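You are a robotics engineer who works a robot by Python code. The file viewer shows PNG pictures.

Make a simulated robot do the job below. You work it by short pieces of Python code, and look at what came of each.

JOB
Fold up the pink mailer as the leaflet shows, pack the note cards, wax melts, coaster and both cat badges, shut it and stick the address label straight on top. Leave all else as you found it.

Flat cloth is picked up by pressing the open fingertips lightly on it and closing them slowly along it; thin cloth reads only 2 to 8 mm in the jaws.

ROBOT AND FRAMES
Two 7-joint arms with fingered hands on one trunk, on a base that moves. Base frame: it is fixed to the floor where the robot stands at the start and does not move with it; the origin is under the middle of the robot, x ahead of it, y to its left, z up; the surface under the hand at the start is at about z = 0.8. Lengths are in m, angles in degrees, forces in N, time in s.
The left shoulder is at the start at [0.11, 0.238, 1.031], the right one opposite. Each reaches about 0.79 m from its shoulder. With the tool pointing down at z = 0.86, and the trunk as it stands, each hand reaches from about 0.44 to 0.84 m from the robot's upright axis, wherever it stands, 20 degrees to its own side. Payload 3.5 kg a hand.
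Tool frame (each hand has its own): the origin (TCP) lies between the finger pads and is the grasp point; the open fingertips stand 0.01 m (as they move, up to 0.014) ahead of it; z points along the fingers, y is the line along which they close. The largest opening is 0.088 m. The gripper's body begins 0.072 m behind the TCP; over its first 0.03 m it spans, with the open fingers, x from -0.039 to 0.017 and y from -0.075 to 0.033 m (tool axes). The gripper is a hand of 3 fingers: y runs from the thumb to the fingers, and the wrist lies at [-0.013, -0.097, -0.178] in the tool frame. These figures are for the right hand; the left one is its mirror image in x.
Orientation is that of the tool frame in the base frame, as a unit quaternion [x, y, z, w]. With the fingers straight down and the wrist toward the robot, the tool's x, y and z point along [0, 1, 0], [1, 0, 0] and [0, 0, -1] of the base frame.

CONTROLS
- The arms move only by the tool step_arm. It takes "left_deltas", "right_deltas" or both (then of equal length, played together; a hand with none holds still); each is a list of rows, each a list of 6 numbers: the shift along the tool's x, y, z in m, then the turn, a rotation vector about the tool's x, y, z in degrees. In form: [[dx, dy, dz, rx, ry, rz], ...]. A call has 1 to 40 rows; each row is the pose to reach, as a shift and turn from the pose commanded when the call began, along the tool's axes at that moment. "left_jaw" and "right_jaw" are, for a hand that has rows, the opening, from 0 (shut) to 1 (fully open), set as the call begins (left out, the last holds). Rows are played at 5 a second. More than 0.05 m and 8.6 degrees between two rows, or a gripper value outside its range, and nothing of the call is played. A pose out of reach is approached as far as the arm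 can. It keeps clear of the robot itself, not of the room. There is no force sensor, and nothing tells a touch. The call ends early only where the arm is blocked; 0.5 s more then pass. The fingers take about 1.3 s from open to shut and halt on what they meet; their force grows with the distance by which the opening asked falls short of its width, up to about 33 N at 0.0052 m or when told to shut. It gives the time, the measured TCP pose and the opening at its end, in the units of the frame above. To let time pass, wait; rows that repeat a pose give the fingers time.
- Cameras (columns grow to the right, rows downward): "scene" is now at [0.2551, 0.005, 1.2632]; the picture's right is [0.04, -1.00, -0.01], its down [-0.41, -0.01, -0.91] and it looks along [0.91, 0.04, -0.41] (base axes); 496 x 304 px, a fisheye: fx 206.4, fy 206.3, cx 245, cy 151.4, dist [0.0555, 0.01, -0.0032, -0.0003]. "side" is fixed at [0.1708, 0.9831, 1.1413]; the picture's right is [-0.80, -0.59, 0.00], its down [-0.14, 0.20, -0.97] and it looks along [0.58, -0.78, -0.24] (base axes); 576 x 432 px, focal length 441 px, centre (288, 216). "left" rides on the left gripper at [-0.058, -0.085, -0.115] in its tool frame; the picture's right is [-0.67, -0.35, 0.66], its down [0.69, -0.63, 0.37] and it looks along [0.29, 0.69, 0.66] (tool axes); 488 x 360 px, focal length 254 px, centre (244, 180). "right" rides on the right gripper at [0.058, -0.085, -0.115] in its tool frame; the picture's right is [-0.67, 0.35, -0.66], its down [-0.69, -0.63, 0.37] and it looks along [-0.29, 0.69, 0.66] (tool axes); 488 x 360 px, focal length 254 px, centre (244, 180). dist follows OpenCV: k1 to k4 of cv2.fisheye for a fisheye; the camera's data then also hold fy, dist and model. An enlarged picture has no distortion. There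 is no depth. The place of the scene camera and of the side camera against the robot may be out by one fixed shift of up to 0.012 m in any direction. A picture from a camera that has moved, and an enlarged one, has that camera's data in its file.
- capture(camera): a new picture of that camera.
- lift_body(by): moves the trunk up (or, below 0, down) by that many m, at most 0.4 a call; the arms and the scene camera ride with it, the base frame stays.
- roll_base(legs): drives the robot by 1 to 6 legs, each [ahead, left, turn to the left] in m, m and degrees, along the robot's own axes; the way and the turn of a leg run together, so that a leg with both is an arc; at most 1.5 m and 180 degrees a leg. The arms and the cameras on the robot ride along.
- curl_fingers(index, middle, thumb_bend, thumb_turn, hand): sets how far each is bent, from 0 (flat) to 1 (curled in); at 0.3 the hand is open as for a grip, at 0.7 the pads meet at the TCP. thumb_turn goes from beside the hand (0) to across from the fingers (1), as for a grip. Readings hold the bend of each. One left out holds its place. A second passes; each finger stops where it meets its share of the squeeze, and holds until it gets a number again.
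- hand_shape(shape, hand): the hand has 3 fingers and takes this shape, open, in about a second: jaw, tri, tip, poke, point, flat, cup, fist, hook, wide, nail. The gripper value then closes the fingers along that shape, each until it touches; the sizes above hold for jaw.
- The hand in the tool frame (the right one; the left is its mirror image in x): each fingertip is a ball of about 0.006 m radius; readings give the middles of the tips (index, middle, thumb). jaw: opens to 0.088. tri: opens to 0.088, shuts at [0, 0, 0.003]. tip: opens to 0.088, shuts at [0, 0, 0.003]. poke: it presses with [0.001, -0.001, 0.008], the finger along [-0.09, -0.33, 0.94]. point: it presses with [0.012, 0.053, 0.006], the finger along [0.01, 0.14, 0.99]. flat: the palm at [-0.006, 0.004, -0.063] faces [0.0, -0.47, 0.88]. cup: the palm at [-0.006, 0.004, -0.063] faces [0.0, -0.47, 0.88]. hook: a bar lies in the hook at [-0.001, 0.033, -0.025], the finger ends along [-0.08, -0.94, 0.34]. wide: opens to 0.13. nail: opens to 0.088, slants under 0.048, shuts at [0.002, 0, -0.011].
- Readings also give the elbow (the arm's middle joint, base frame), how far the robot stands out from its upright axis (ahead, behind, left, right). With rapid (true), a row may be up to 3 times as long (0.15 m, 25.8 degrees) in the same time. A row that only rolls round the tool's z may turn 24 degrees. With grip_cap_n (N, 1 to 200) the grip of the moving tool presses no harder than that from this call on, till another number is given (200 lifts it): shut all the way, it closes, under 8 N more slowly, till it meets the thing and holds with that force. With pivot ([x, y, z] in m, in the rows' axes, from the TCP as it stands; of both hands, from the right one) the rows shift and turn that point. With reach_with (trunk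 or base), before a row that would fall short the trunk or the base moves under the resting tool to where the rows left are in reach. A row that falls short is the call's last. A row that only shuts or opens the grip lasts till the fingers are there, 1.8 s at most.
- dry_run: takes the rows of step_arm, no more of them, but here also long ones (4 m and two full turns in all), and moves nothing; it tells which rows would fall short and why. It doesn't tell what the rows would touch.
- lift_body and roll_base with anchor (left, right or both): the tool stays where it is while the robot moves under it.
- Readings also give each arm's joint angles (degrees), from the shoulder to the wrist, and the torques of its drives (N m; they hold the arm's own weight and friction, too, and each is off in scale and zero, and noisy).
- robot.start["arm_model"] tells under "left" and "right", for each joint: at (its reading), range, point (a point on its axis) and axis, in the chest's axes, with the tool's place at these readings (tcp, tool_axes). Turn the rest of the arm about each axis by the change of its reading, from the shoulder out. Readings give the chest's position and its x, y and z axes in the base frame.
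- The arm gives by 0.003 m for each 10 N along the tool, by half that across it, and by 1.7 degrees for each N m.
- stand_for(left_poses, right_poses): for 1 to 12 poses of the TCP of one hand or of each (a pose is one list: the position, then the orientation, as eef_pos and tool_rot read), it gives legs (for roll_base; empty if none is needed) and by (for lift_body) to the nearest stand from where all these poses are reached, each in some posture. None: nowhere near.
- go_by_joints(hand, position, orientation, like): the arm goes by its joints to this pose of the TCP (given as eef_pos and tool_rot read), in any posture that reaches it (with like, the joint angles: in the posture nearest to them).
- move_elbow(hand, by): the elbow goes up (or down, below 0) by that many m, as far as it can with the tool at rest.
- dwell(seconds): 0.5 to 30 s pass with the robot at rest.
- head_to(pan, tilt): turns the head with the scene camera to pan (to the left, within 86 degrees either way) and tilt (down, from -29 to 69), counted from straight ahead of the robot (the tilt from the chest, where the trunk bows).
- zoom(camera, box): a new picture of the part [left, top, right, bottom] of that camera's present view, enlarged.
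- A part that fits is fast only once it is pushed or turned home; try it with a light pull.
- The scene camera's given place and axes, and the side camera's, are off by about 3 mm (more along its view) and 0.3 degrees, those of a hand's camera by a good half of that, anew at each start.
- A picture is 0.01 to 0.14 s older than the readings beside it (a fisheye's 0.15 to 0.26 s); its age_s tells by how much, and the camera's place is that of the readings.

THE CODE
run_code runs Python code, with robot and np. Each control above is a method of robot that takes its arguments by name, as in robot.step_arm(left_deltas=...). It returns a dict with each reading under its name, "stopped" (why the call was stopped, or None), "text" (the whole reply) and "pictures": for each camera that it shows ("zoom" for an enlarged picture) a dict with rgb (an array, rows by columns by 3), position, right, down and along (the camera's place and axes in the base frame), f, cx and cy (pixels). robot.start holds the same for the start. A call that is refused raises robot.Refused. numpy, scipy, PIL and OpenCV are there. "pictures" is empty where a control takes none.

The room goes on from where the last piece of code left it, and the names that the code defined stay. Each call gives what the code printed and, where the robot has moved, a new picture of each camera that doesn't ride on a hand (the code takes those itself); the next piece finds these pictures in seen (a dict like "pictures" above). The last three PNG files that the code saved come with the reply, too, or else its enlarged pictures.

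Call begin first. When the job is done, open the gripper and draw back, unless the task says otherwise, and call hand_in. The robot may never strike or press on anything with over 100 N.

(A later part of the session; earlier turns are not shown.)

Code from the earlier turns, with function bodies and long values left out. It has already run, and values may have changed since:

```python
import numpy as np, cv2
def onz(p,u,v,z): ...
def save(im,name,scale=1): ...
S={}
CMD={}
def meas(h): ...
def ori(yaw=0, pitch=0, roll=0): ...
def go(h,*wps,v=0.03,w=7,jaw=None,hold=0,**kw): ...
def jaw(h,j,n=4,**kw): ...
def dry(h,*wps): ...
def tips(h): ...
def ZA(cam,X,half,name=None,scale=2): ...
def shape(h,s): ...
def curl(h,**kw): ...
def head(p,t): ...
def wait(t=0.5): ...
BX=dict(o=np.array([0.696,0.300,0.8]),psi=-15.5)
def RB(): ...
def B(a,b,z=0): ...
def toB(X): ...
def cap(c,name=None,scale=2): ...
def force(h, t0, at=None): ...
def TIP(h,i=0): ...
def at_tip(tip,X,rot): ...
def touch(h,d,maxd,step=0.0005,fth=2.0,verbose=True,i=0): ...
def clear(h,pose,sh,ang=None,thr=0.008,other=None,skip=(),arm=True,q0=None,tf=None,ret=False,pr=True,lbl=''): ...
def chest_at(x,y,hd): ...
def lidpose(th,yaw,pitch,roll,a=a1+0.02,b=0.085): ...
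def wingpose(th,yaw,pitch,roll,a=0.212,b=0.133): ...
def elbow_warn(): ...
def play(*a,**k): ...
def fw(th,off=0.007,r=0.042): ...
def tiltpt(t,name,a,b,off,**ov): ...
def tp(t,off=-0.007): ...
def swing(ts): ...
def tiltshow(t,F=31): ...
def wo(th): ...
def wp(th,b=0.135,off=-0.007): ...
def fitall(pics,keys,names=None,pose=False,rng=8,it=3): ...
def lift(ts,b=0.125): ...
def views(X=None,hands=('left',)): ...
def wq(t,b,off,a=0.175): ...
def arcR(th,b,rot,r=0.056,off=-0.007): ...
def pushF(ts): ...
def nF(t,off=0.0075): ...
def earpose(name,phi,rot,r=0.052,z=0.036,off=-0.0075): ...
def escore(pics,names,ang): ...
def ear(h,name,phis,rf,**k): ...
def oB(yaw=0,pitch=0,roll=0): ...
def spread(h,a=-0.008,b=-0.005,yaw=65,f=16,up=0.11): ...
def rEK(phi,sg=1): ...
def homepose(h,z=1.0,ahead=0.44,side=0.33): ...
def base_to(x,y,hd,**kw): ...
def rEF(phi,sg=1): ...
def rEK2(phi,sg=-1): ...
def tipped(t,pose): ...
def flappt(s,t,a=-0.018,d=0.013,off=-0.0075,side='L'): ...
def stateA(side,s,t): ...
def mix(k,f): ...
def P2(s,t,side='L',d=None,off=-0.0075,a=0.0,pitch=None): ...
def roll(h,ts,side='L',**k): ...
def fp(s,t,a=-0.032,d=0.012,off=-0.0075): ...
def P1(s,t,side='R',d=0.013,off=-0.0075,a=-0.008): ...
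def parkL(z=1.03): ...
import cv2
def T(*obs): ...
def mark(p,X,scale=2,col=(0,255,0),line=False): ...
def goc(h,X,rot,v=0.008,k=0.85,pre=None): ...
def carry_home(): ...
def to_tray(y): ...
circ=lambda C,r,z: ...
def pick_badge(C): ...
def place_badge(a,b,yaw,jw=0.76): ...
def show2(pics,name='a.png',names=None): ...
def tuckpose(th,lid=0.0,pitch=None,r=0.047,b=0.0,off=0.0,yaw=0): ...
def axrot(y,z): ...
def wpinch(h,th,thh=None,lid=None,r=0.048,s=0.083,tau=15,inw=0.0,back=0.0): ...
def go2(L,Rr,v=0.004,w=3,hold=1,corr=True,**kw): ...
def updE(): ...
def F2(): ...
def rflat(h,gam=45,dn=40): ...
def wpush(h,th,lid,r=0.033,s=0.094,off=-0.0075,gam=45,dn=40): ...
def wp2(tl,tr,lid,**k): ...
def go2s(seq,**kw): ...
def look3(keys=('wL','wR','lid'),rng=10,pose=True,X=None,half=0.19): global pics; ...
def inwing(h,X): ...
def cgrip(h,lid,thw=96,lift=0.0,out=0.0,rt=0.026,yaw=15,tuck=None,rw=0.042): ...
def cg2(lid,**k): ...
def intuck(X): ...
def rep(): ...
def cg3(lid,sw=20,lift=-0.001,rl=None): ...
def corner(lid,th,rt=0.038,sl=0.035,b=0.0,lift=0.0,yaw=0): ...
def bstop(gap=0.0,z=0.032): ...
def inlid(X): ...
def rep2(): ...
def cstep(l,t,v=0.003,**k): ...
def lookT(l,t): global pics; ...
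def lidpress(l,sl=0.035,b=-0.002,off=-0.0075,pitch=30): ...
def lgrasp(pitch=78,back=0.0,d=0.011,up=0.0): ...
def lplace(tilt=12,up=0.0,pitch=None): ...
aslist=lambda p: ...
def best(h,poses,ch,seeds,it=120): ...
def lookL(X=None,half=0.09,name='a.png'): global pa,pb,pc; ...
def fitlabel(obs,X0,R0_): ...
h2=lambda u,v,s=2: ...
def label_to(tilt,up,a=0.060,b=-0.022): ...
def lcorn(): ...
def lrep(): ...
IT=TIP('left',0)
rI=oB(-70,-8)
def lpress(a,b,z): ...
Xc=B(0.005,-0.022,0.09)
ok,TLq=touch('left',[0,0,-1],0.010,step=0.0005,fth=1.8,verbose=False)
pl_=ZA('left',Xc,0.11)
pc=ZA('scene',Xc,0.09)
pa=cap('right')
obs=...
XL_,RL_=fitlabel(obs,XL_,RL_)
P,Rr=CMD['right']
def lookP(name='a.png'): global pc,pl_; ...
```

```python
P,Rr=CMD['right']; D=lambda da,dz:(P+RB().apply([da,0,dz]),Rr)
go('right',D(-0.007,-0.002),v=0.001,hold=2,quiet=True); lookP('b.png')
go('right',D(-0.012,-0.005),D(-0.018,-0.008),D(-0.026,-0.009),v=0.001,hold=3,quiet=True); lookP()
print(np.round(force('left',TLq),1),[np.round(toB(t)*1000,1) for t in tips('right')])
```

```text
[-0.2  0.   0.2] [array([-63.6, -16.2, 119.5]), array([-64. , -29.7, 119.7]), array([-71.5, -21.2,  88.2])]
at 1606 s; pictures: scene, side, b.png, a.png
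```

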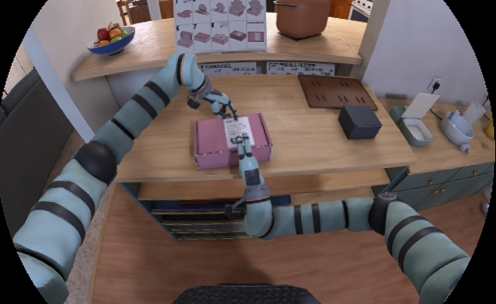

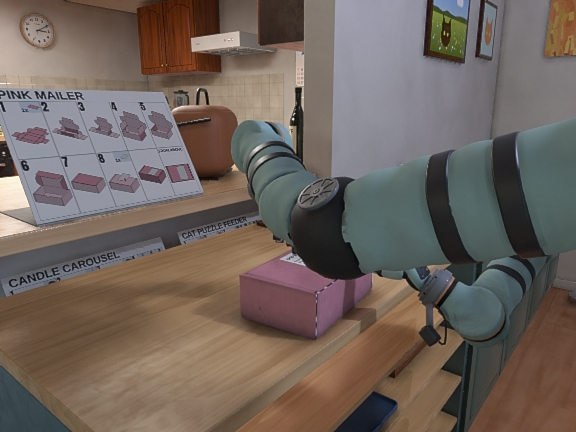

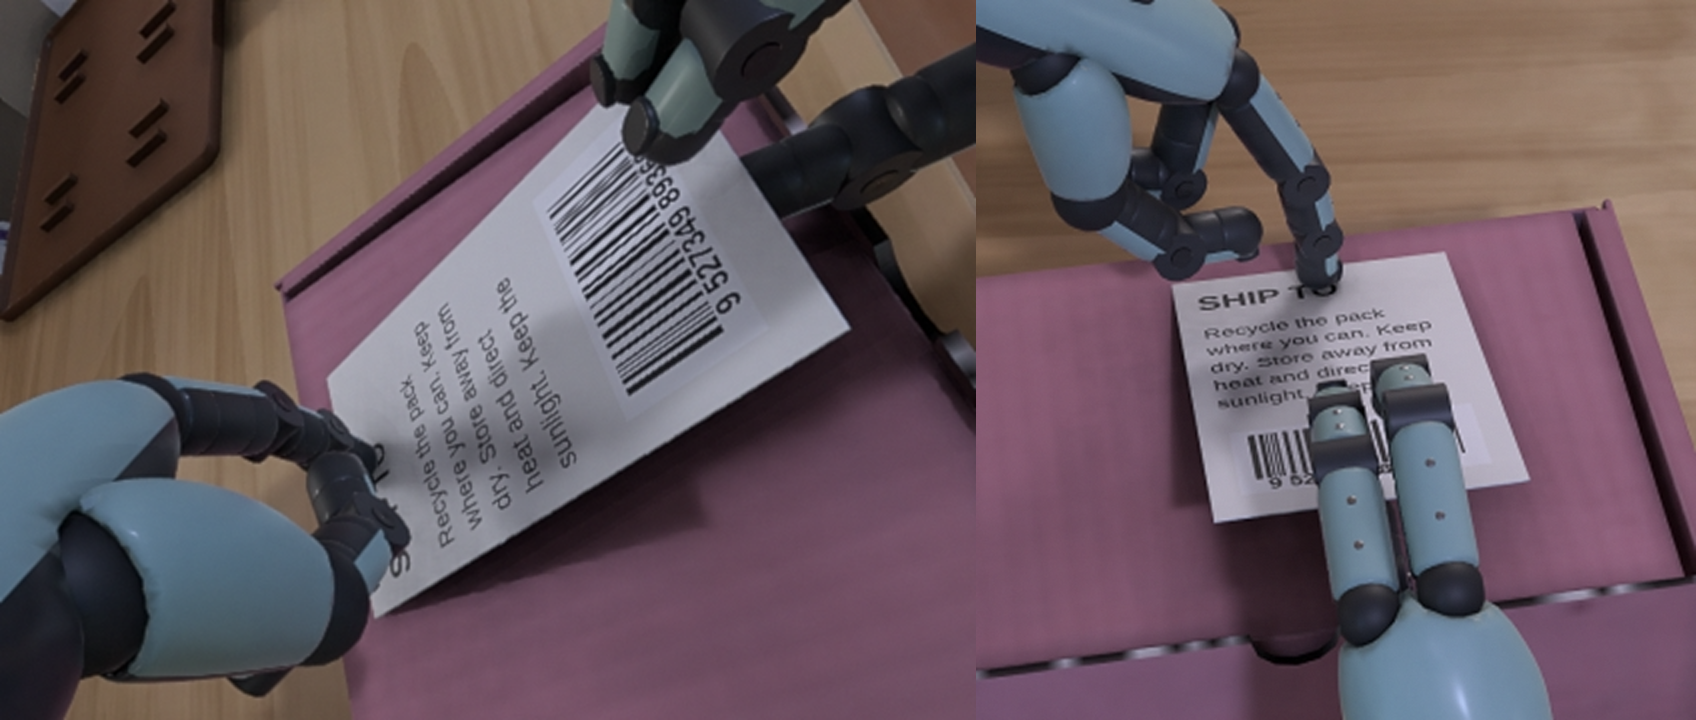

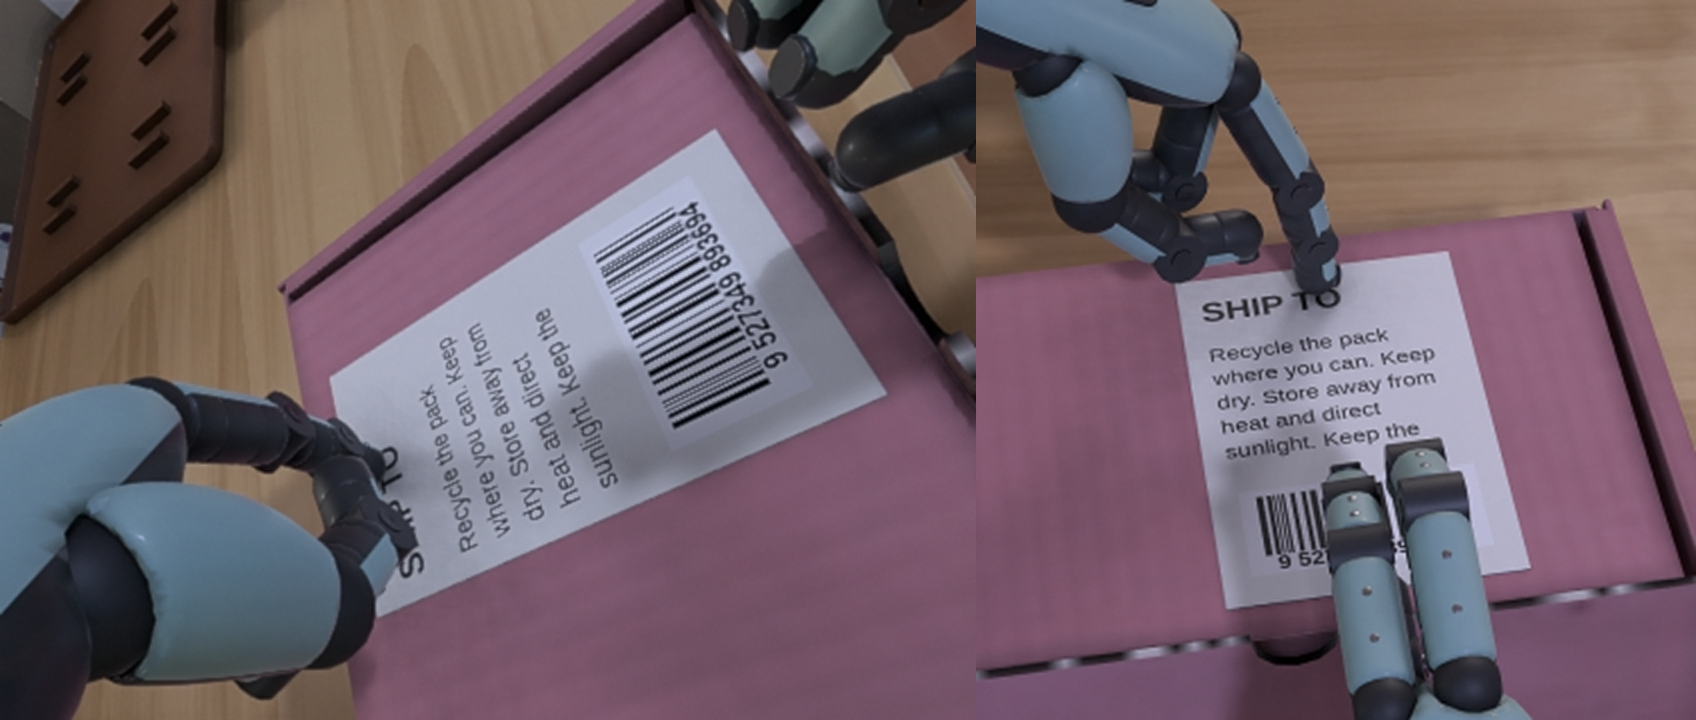

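```python
P,Rr=CMD['right']; go('right',(P+RB().apply([-0.03,0,0.03]),Rr),(B(-0.10,-0.12,0.2),oB(10,50)),(B(-0.03,-0.22,0.2),oB(50,15)),v=0.02,w=5,quiet=True)
pc=ZA('scene',B(0,0,0.072),0.135)
def orthoBox(p,z,res=0.00025,A=0.085,Bh=0.125):
    aa=np.arange(A,-A,-res); bb=np.arange(Bh,-Bh,-res); Aa,Bb=np.meshgrid(aa,bb,indexing='ij')
    zz=z(Aa) if callable(z) else np.full_like(Aa,z)
    X=BX['o']+RB().apply(np.c_[Aa.ravel(),Bb.ravel(),zz.ravel()])
    d=X-np.array(p['position']); w=d@np.array(p['along'])
    u=(p['cx']+p['f']*(d@np.array(p['right']))/w).reshape(Aa.shape).astype(np.float32); v=(p['cy']+p['f']*(d@np.array(p['down']))/w).reshape(Aa.shape).astype(np.float32)
    im=cv2.remap(p['rgb'],u,v,cv2.INTER_CUBIC)
    return im
zl=lambda a:0.0753+(a-0.07)*np.tan(np.radians(2))
im=orthoBox(pc,zl); 
g=im.copy()
for a in np.arange(-0.08,0.081,0.02): cv2.line(g,(0,int((0.085-a)/0.00025)),(g.shape[1],int((0.085-a)/0.00025)),(0,255,0),1)
for b in np.arange(-0.12,0.121,0.02): cv2.line(g,(int((0.125-b)/0.00025),0),(int((0.125-b)/0.00025),g.shape[0]),(0,255,0),1)
save(cv2.addWeighted(im,0.7,g,0.3,0),'a.png')
```

```text
at 1611 s; pictures: scene, side, a.png
```

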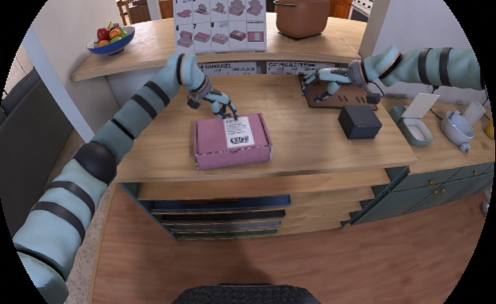

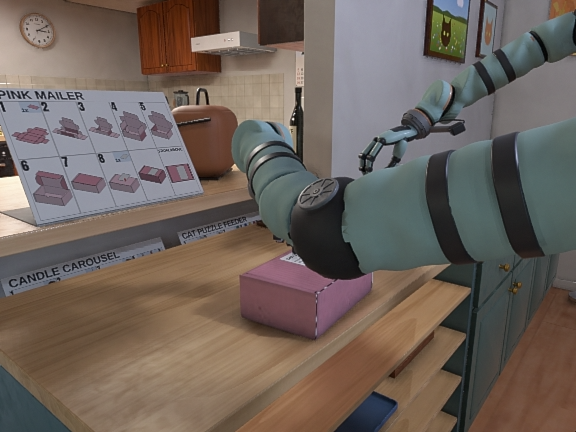

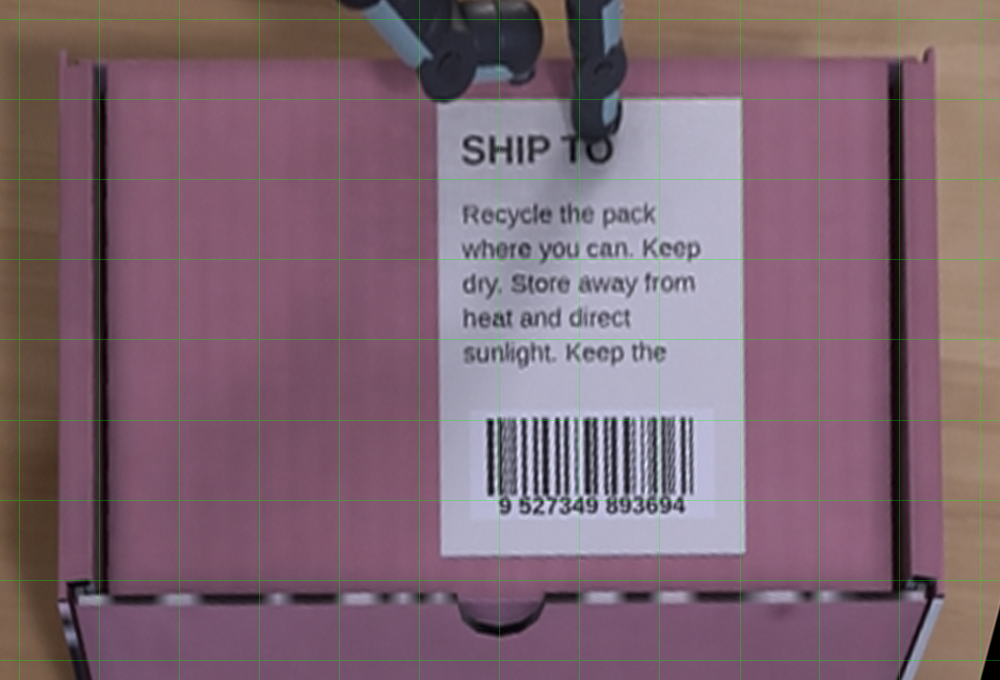

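```python
def dab(a,b,f=7,hold=1.0):
    z=zl(a)+0.006
    e=meas('left')[0]-CMD['left'][0]
    P=CMD['left'][0]; go('left',(P+[0,0,0.010],rI),v=0.006,quiet=True)
    p=lpress(a,b,z+0.010); q=lpress(a,b,z+0.003)
    go('left',(p[0]-eL,rI),(q[0]-eL,rI),v=0.012,hold=2,quiet=True)
    ok,Tq=touch('left',[0,0,-1],0.011,step=0.0007,fth=f,verbose=False); wait(hold)
    print(a,b,ok,np.round(toB(tips('left')[0])*1000,1),np.round(force('left',Tq),1))
eL=meas('left')[0]-CMD['left'][0]; print(np.round(eL*1000,1))
dab(0.003,-0.022,8,2.0)
lookP('b.png')
for a,b in ((0.048,-0.022),(0.048,0.004),(0.003,0.004),(-0.042,0.004),(-0.042,-0.022),(-0.042,-0.048),(0.003,-0.048),(0.048,-0.048)): dab(a,b)
P=CMD['left'][0]; go('left',(P+[0,0,0.012],rI),(P+[0,0.02,0.06],rI),v=0.008,quiet=True)
pc=ZA('scene',B(0,0,0.072),0.135); save(orthoBox(pc,zl),'a.png')
```

```text
[-1.9 -3.1  0.3]
0.003 -0.022 True [  6.  -21.8  77.9] [-0.4  1.1  9.4]
0.048 -0.022 True [ 50.4 -20.3  80.7] [0.5 1.4 8.2]
0.048 0.004 True [49.   5.8 80.4] [0.5 2.3 8.1]
0.003 0.004 True [ 4.9  4.9 82.2] [-0.   1.4  6.2]
-0.042 0.004 True [-41.7   5.1  79.2] [ 0.7 -0.6  7.4]
-0.042 -0.022 True [-41.6 -21.3  77.5] [-0.5  1.1  7.4]
-0.042 -0.048 True [-40.2 -47.5  76.7] [-0.   0.5  7.1]
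0.003 -0.048 True [  5.  -46.8  80.8] [0.  2.8 7.2]
0.048 -0.048 True [ 51.8 -47.2  78.5] [-1.8  2.5  8.8]
at 1694 s; pictures: scene, side, b.png, a.png
```

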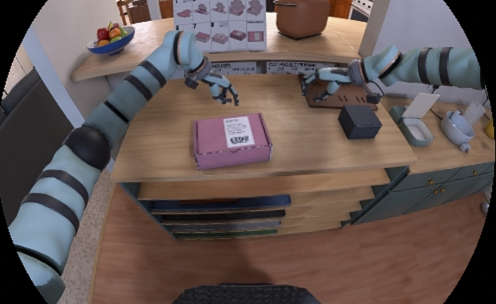

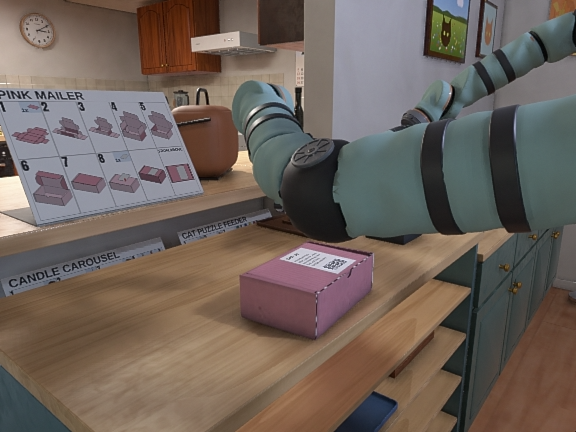

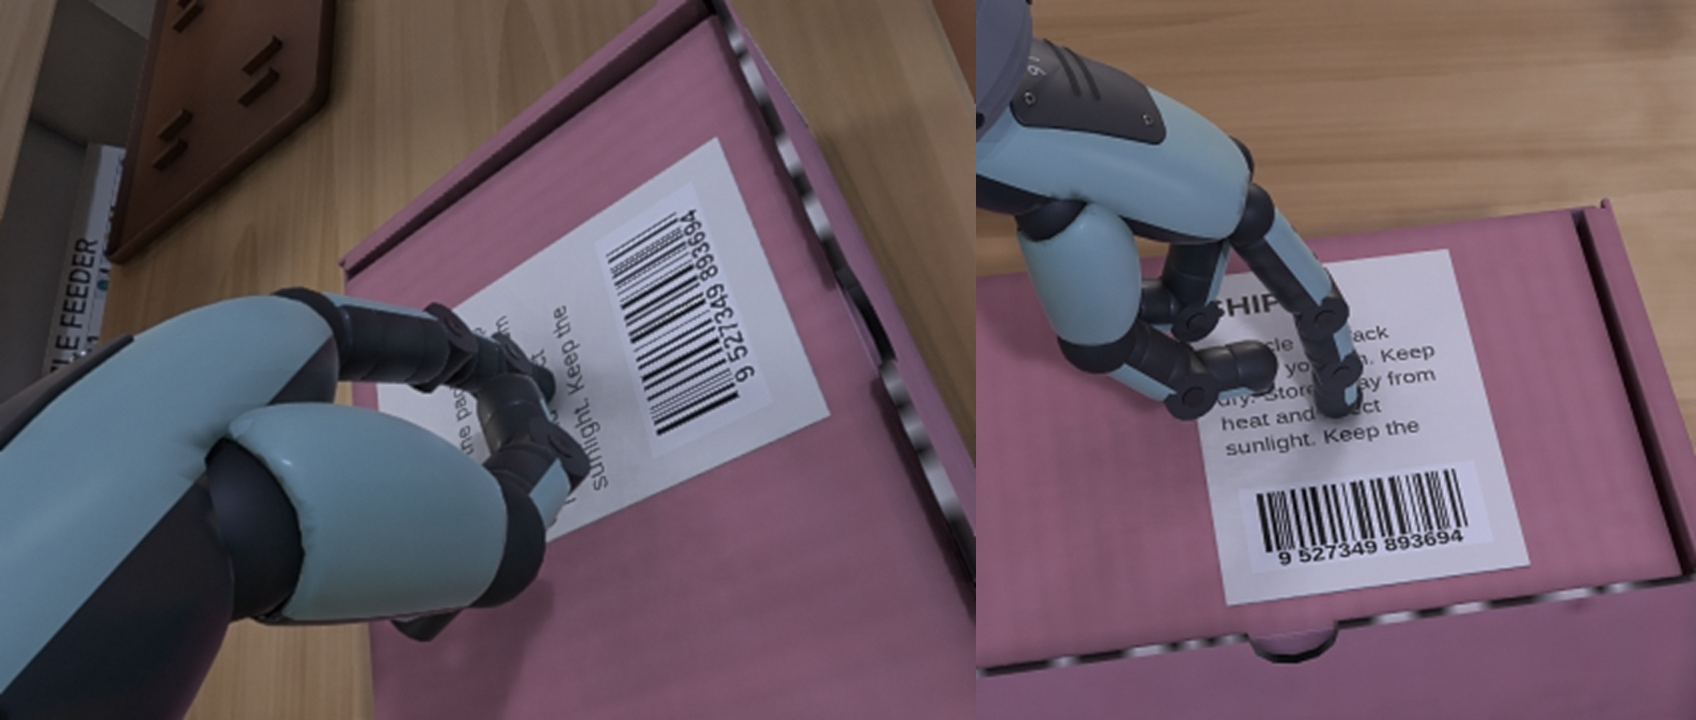

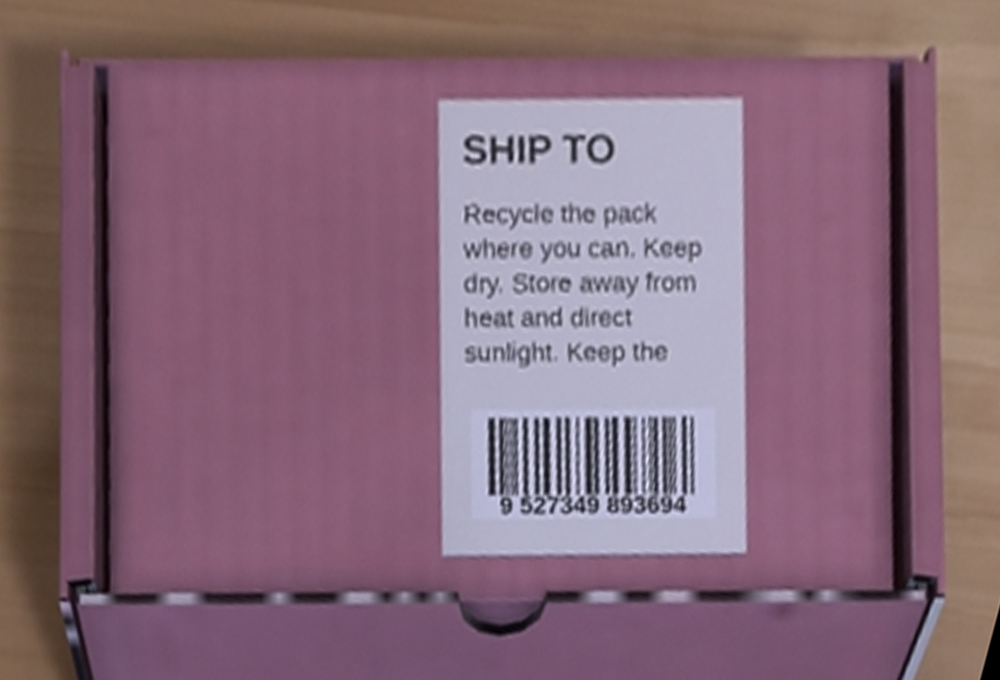

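```python
im0=orthoBox(pc,zl)
z=zl(0.0)+0.006; q=lpress(0.0,-0.022,z+0.003); go('left',(q[0]-eL+[0,0,0.01],rI),(q[0]-eL,rI),v=0.012,hold=2,quiet=True)
ok,Tq=touch('left',[0,0,-1],0.011,step=0.0005,fth=4,verbose=False); t0=tips('left')[0]; print(ok,np.round(force('left',Tq),1))
P=CMD['left'][0]; go('left',(P+RB().apply([0.007,0,0.0002]),rI),v=0.001,hold=3,quiet=True); print(np.round(RB().inv().apply(force('left',Tq)),1),np.round((tips('left')[0]-t0)*1000,1))
P=CMD['left'][0]; go('left',(P+[0,0,0.012],rI),(P+[0.03,0.02,0.06],rI),v=0.006,quiet=True)
pc=ZA('scene',B(0,0,0.072),0.135); im1=orthoBox(pc,zl)
def shift(r0,r1,c0,c1):
    a=cv2.cvtColor(im0[r0:r1,c0:c1],cv2.COLOR_RGB2GRAY).astype(np.float32); b=cv2.cvtColor(im1[r0:r1,c0:c1],cv2.COLOR_RGB2GRAY).astype(np.float32)
    (dx,dy),_=cv2.phaseCorrelate(a,b,cv2.createHanningWindow(a.shape[::-1],cv2.CV_32F)); return round(-dy*0.25,2),round(-dx*0.25,2)
print('label moved (a,b mm)',shift(120,540,450,735),'box corners',shift(10,130,20,170),shift(10,130,840,990),shift(560,675,420,590))
save(np.hstack([im0,im1])[:, 30:1970],'a.png')
```

```text
True [-1.2  1.6  4.1]
[-1.7  0.3  4. ] [6.4 2.  1.5]
label moved (a,b mm) (0.17, -0.01) box corners (0.19, 0.03) (0.25, -0.01) (0.08, -0.06)
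at 1706 s; pictures: scene, side, a.png
```

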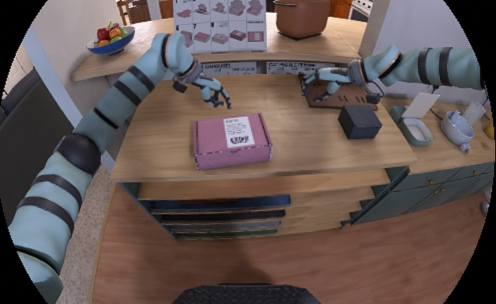

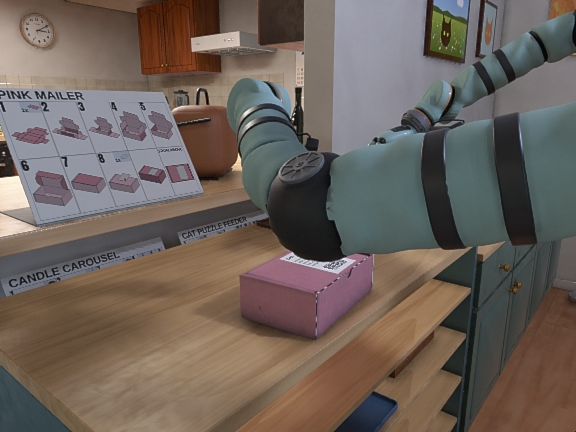

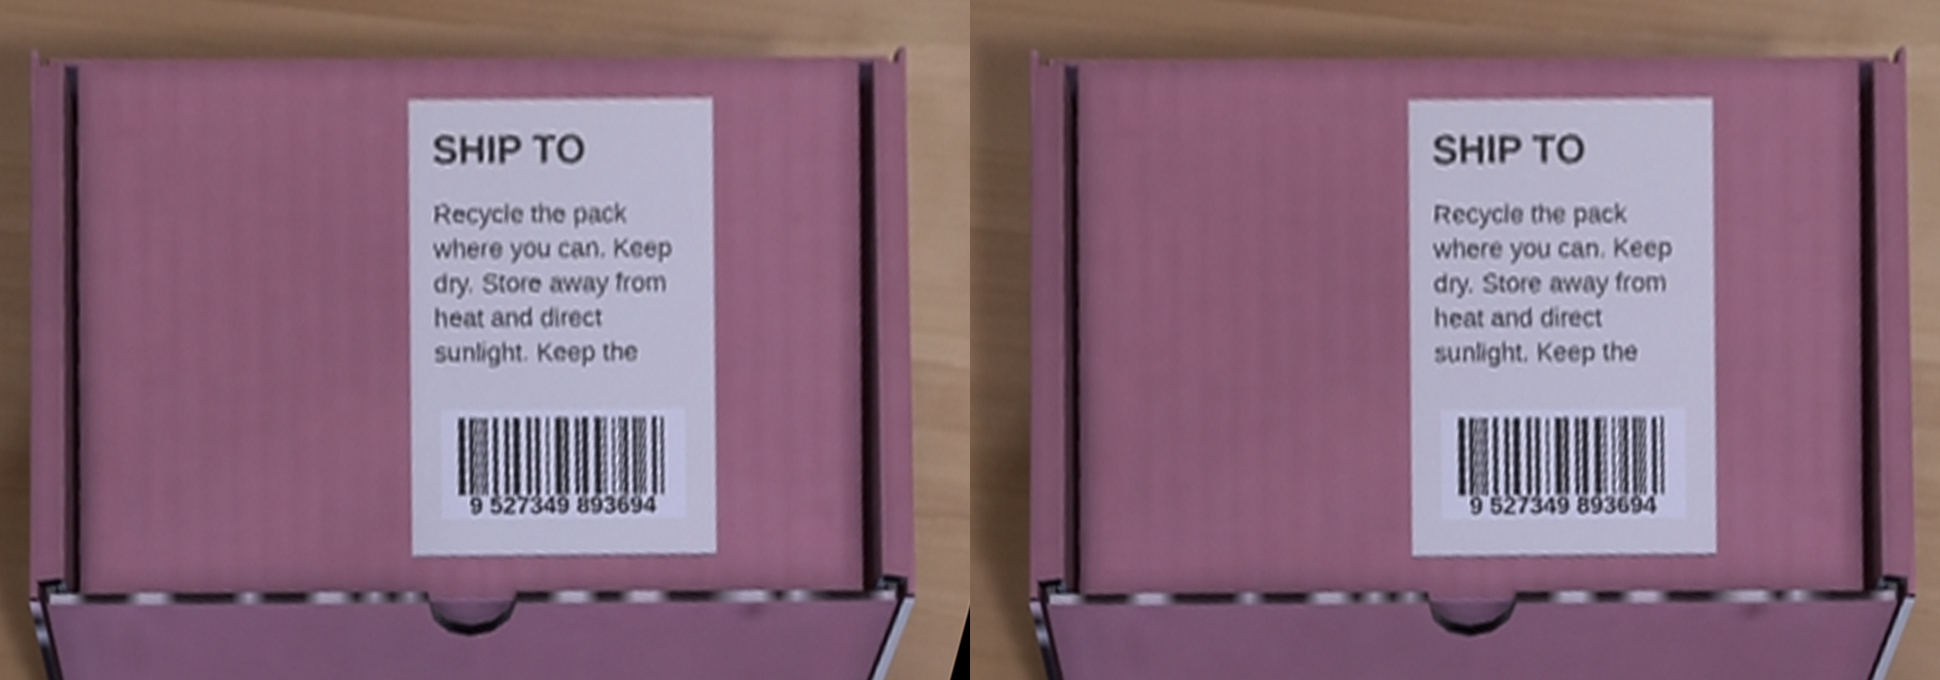

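```python
shape('right','flat'); wait(1.5); MR=TIP('right',1); print(MR,TIP('right',0),TIP('right',2))
rF=oB(15,2)
def pad(a,b,dz): return at_tip(MR,B(a,b,zl(a)+0.006+dz),rF)
hp=at_tip(IT,B(0.02,0.075,zl(0.02)+0.006+0.003),rI)
clear('right',pad(-0.01,-0.022,0),'flat',thr=0.02,other=(hp,'point')); dry('right',pad(-0.01,-0.06,0.08),pad(-0.01,-0.022,0.0),pad(0.04,-0.022,0.0))
go('left',(hp[0]-eL+[0,0,0.03],rI),(hp[0]-eL,rI),v=0.015,hold=2,quiet=True)
ok,TLq=touch('left',[0,0,-1],0.012,step=0.0007,fth=9,verbose=False); print(ok,np.round(force('left',TLq),1))
go('right',pad(-0.01,-0.08,0.09),pad(-0.01,-0.022,0.03),v=0.02,w=5,hold=1,quiet=True); goc('right',*pad(-0.01,-0.022,0.004),v=0.006)
ok,Tq=touch('right',[0,0,-1],0.014,step=0.0007,fth=4,verbose=False,i=1); t0=tips('right')[1]; print(ok,np.round(force('right',Tq),1),np.round(toB(t0)*1000,1))
P=CMD['right'][0]; go('right',(P+RB().apply([0.007,0,0.0002]),rF),v=0.001,hold=3,quiet=True); print(np.round(RB().inv().apply(force('right',Tq)),1),np.round((tips('right')[1]-t0)*1000,1))
P=CMD['right'][0]; go('right',(P+[0,0,0.012],rF),(P+[0,-0.12,0.06],rF),v=0.008,quiet=True)
P=CMD['left'][0]; go('left',(P+[0,0,0.012],rI),(P+[0.0,0.06,0.06],rI),v=0.008,quiet=True)
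im0=im1; pc=ZA('scene',B(0,0,0.072),0.135); im1=orthoBox(pc,zl)
print('label moved (a,b mm)',shift(120,540,450,735),'box corners',shift(10,130,20,170),shift(10,130,840,990),shift(560,675,420,590))
save(im1,'a.png')
```

```text
[-0.009   0.0889 -0.017 ] [ 0.0096  0.0812 -0.02  ] [ 0.0345  0.048  -0.0397]
 right  {'F': ('ttip', 18), 'lid': ('mtip', -6)}
every row is in reach
right fingertips at the last pose, as now bent (base frame): [[0.593, 0.378, 0.883], [0.607, 0.362, 0.879], [0.553, 0.39, 0.902]]
True [ 1.3  0.  10.7]
right off mm [ 0.1 -0.7  0.1] cmd-X [ 1.4 -0.1 -0.1]
True [-0.2 -1.   5.6] [ -8.8 -23.3  77. ]
[-2.6  0.2  4.5] [6.2 2.6 1.6]
label moved (a,b mm) (0.17, 0.27) box corners (-0.09, 0.33) (-0.09, 0.38) (-0.02, 0.3)
at 1744 s; pictures: scene, side, a.png
```

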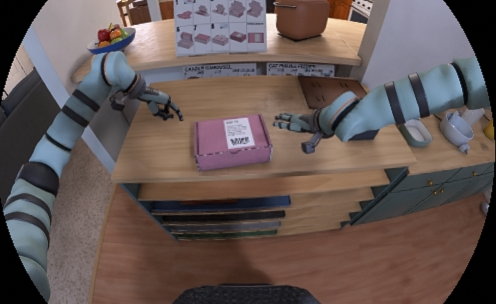

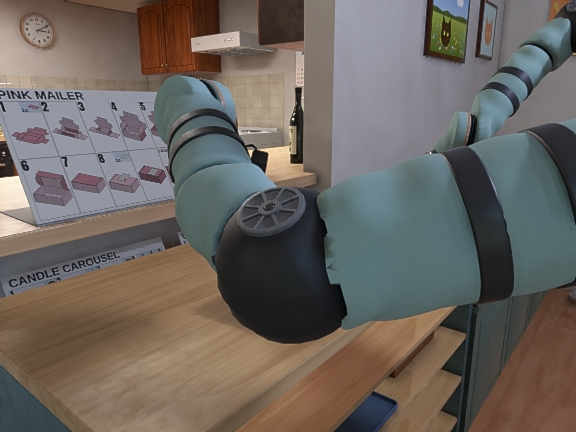

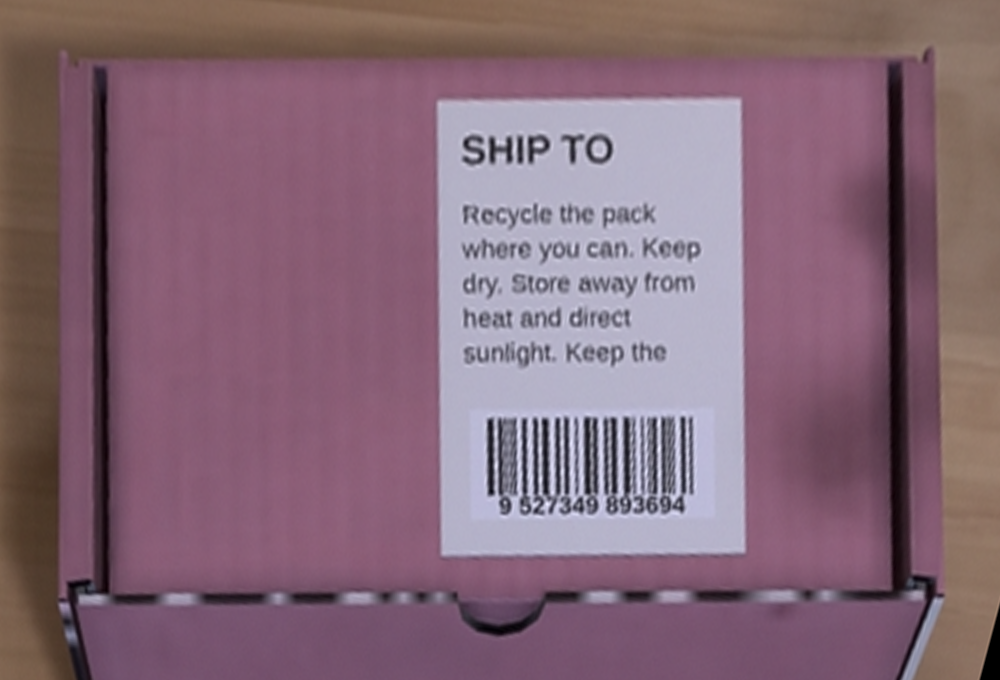

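```python
go('left',(hp[0]-eL+[0,0,0.03],rI),(hp[0]-eL,rI),v=0.015,hold=2,quiet=True)
ok,TLq=touch('left',[0,0,-1],0.012,step=0.0007,fth=12,verbose=False); print('hold',ok,np.round(force('left',TLq),1))
for b in (0.006,-0.022,-0.050): clear('right',pad(0.053,b,0),'flat',thr=0.012,other=(hp,'point')); clear('right',pad(-0.046,b,0),'flat',thr=0.012,other=(hp,'point'))
def stroke(b,f=7,a0=0.053,a1_=-0.046):
    go('right',pad(a0,b,0.02),v=0.02,hold=1,quiet=True); goc('right',*pad(a0,b,0.004),v=0.006)
    ok,Tq=touch('right',[0,0,-1],0.014,step=0.0007,fth=f,verbose=False,i=1)
    if not ok: print('no touch'); return
    off=CMD['right'][0]-pad(a0,b,0)[0]; fs=[]
    for a in np.linspace(a0,a1_,5)[1:]:
        go('right',(pad(a,b,0)[0]+off,rF),v=0.004,hold=1,quiet=True); F_=force('right',Tq); fs.append(np.round(F_[2],1))
        if F_[2]>20: off=off+[0,0,0.002]
    print('lane',b,fs)
    P=CMD['right'][0]; go('right',(P+[0,0,0.015],rF),v=0.008,quiet=True)
stroke(-0.022)
P=CMD['right'][0]; go('right',(P+[0,-0.11,0.05],rF),v=0.02,quiet=True)
im0=im1; pc=ZA('scene',B(0,0,0.072),0.135); im1=orthoBox(pc,zl)
print('label moved (a,b mm)',shift(120,540,450,735),'box corners',shift(10,130,840,990),shift(560,675,420,590))
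save(im1,'a.png')
```

```text
hold True [-0.4  4.  14.1]
 right  {'lid': ('mtip', -6)}
 right  {'F': ('i3', 0), 'lid': ('mtip', -6), 'tuck': ('itip', -2)}
 right  {'lid': ('mtip', -6)}
 right  {'F': ('i3', 0), 'lid': ('mtip', -6), 'tuck': ('itip', -2)}
 right  {'lid': ('mtip', -6)}
 right  {'F': ('i3', 0), 'lid': ('mtip', -6), 'tuck': ('itip', -2)}
right off mm [ 0.4 -0.1 -1.2] cmd-X [ 0.8 -0.1 -0.3]
lane -0.022 [np.float64(7.0), np.float64(7.2), np.float64(6.7), np.float64(5.4)]
label moved (a,b mm) (-0.13, 0.23) box corners (0.09, 0.34) (0.19, 0.17)
at 1780 s; pictures: scene, side, a.png
```

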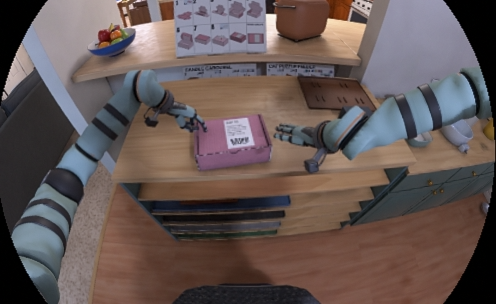

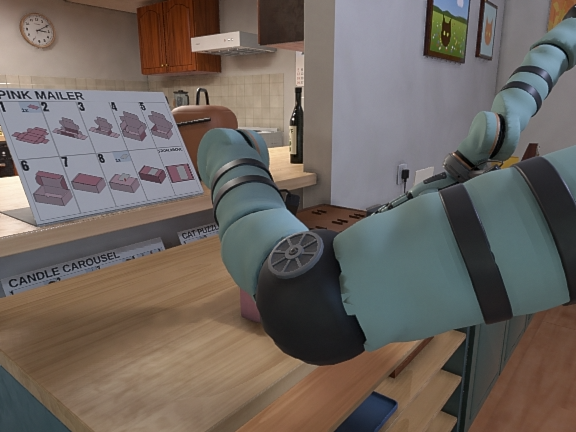

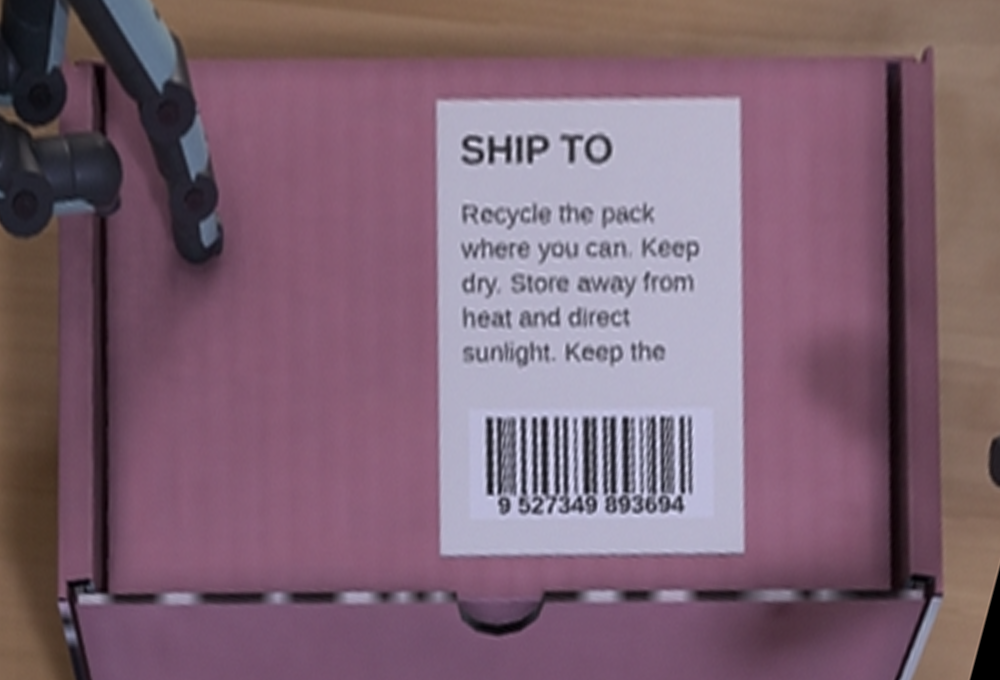

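```python
go('right',pad(0.0,-0.05,0.04),v=0.02,quiet=True)
for b in (-0.052,-0.037,-0.007,0.008): stroke(b,f=9,a1_=-0.043)
P=CMD['right'][0]; go('right',(P+[0,0,0.04],rF),(P+[0,-0.2,0.10],rF),v=0.02,quiet=True)
P=CMD['left'][0]; go('left',(P+[0,0,0.012],rI),v=0.004,quiet=True); go('left',(P+[0.0,0.08,0.08],rI),v=0.02,quiet=True)
shape('left','jaw'); shape('right','jaw')
jaw('left',1.0,n=3,quiet=True,grip_cap_n=200); jaw('right',1.0,n=3,quiet=True,grip_cap_n=200)
im0=im1; pc=ZA('scene',B(0,0,0.072),0.135); im1=orthoBox(pc,zl)
print('label moved (a,b mm)',shift(120,540,450,735),'box corners',shift(10,130,840,990),shift(560,675,420,590))
save(im1,'a.png'); print(S['left_eef_pos'],S['right_eef_pos'])
```

```text
right off mm [ 0.   0.4 -0.9] cmd-X [ 0.   1.8 -1.5]
lane -0.052 [np.float64(8.9), np.float64(8.1), np.float64(7.2), np.float64(8.5)]
right off mm [-0.6  0.2 -0.2] cmd-X [-1.8  0.9  0. ]
lane -0.037 [np.float64(5.8), np.float64(7.7), np.float64(7.6), np.float64(9.4)]
right off mm [-0.9  1.1 -0.7] cmd-X [-1.5  1.2 -0.5]
lane -0.007 [np.float64(8.4), np.float64(9.3), np.float64(8.2), np.float64(7.5)]
right off mm [-0.1 -0.7  1.3] cmd-X [-0.4 -0.3  0.2]
lane 0.008 [np.float64(7.7), np.float64(8.0), np.float64(6.3), np.float64(7.8)]
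label moved (a,b mm) (-0.58, -0.66) box corners (-0.07, -0.84) (-0.64, -0.43)
[0.5744, 0.5915, 0.9584] [0.4377, 0.1678, 0.9634]
at 1891 s; pictures: scene, side, a.png
```

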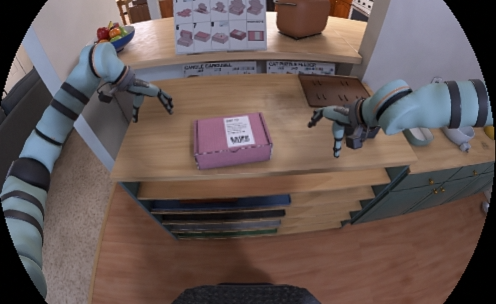

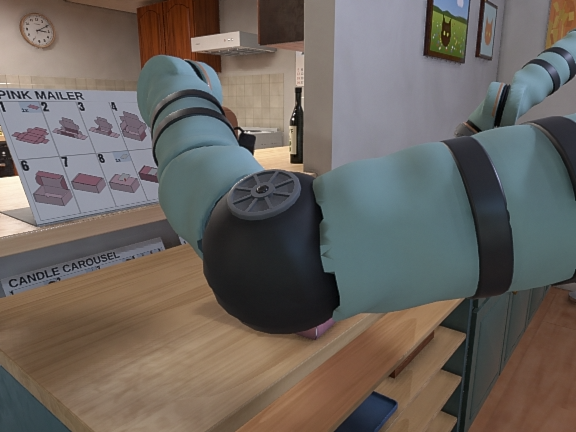

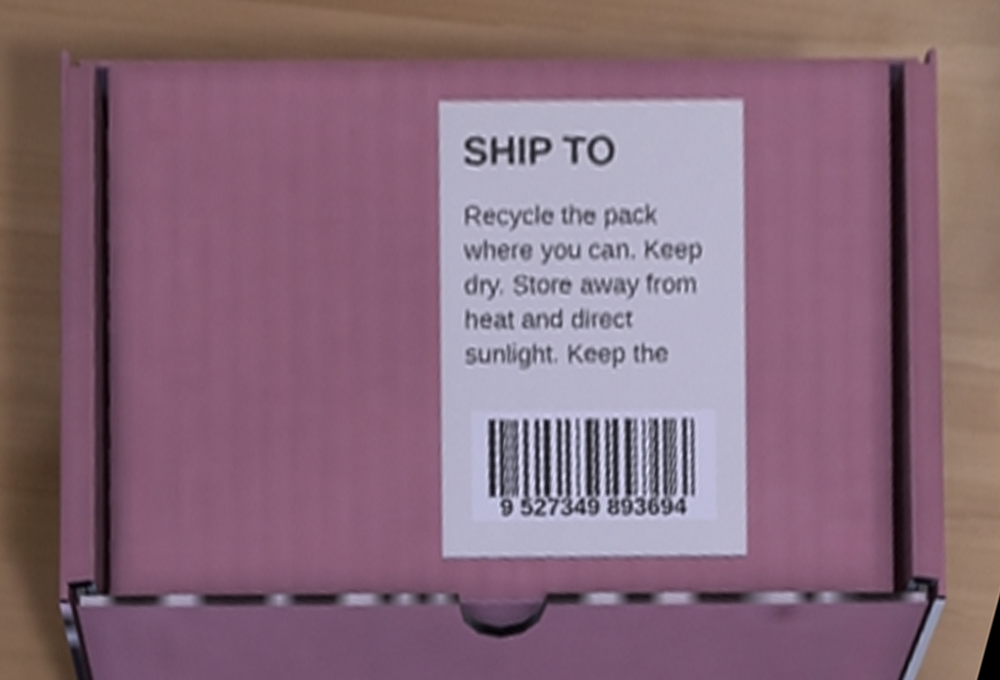

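```python
go('left',(np.array([0.5,0.68,1.06]),ori(-40,0)),v=0.03,quiet=True)
go('right',(np.array([0.42,0.06,1.06]),ori(10,5)),v=0.03,quiet=True)
base_to(-0.15,0.12,0); head(0,30); wait(20)
now=cap('side'); st=robot.start['pictures']['side']['rgb']
save(cv2.resize(np.hstack([st,now['rgb']]),None,fx=1.6,fy=1.6,interpolation=cv2.INTER_CUBIC),'b.png')
ZA('side',B(0,0,0.04),0.16,'a.png'); print(S['left_eef_pos'],S['right_eef_pos'],S['left_opening'],S['right_opening'])
```

```text
None [-0.1511, 0.1251, 0.4]
[0.3452, 0.451, 1.0598] [0.337, -0.1704, 1.0616] 0.0821 0.0879
at 1918 s; pictures: scene, side, b.png, a.png
```

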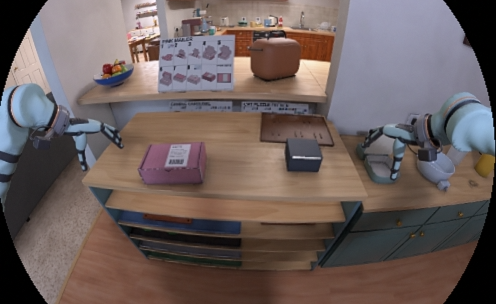

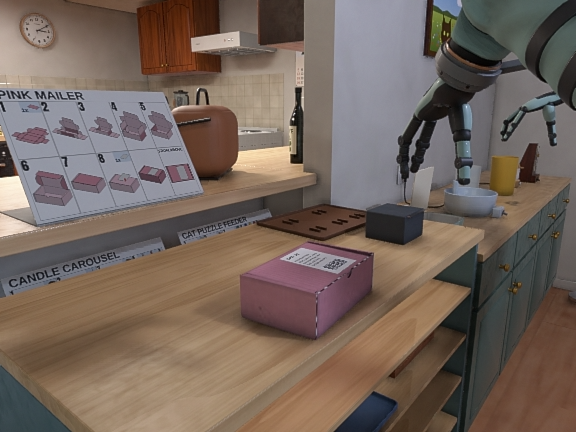

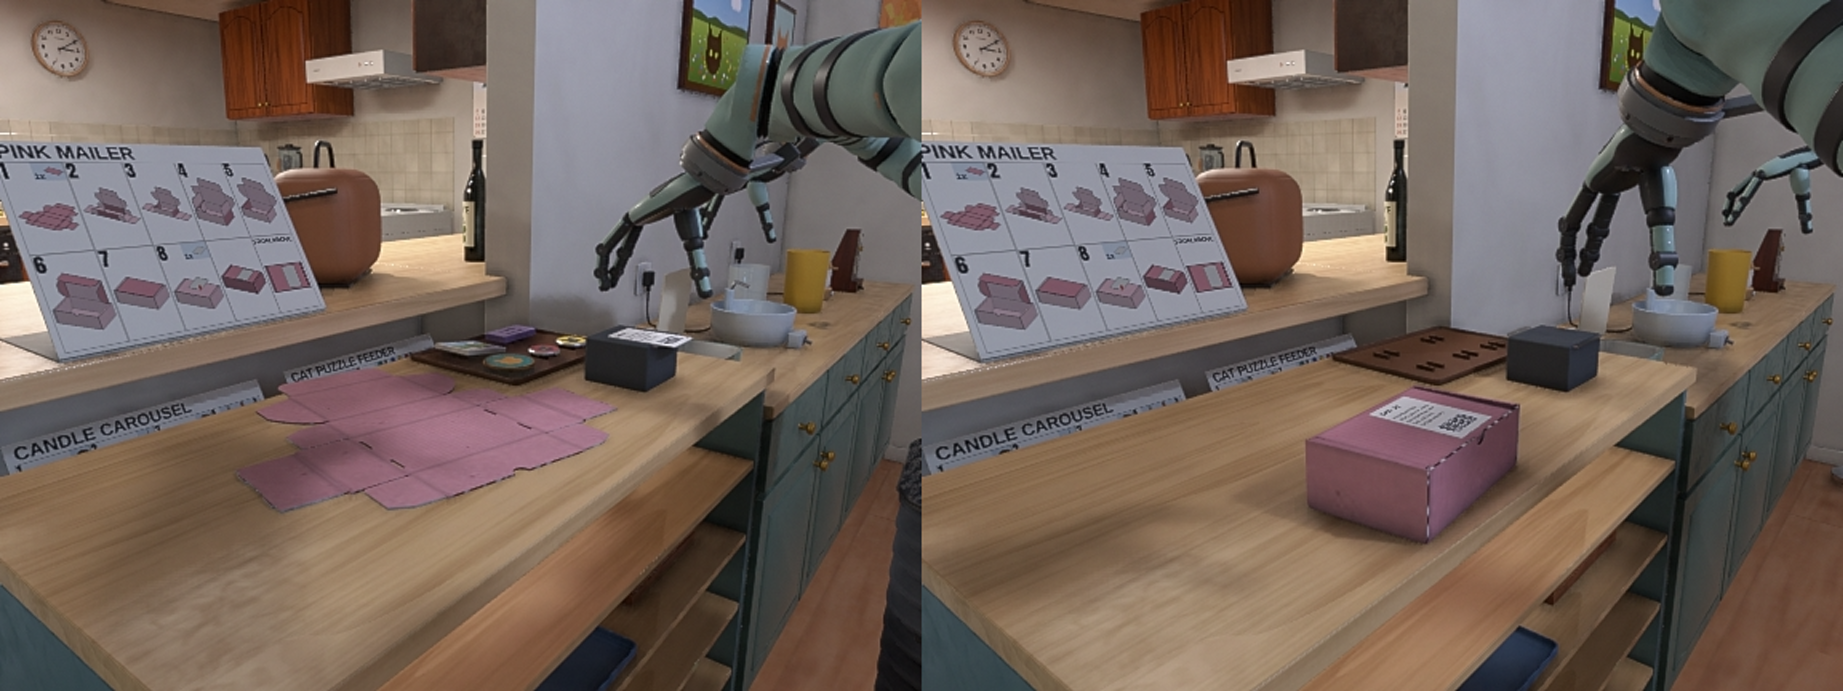

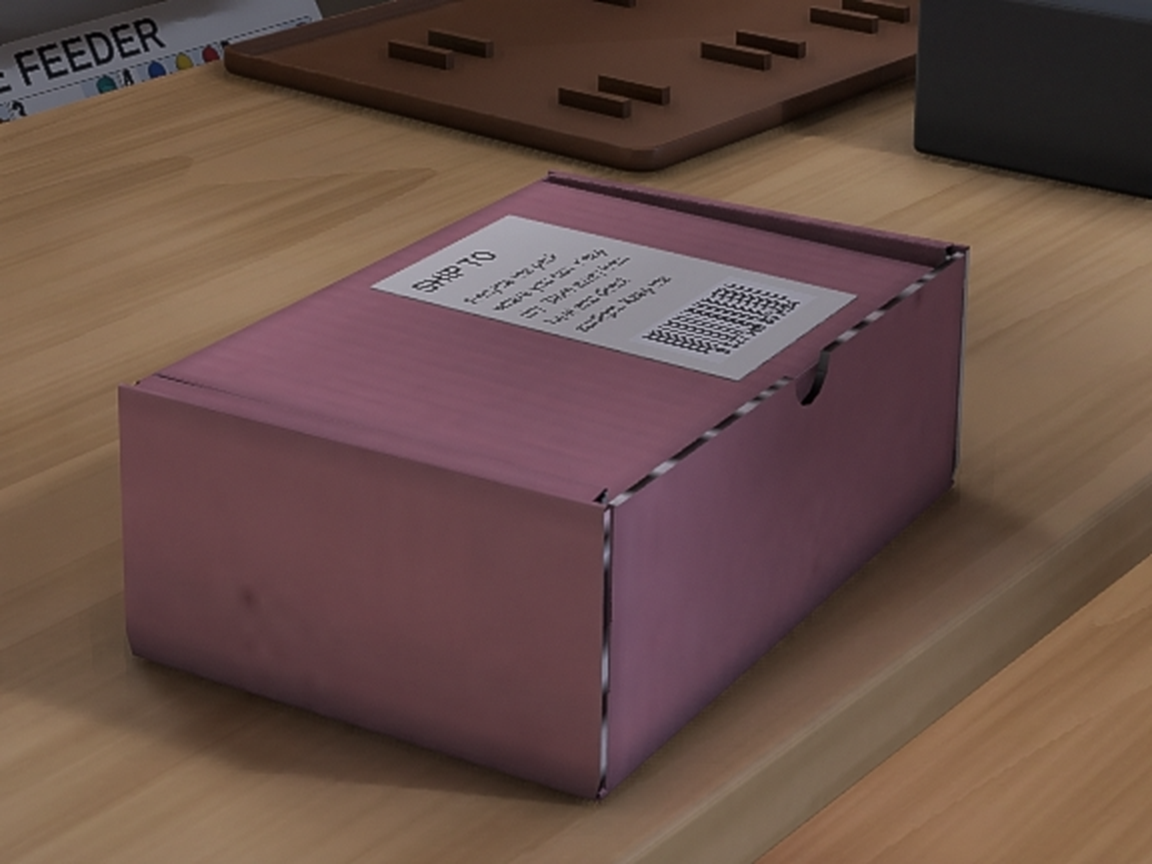

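Request:
hand_in()

```text
Handed in.
```

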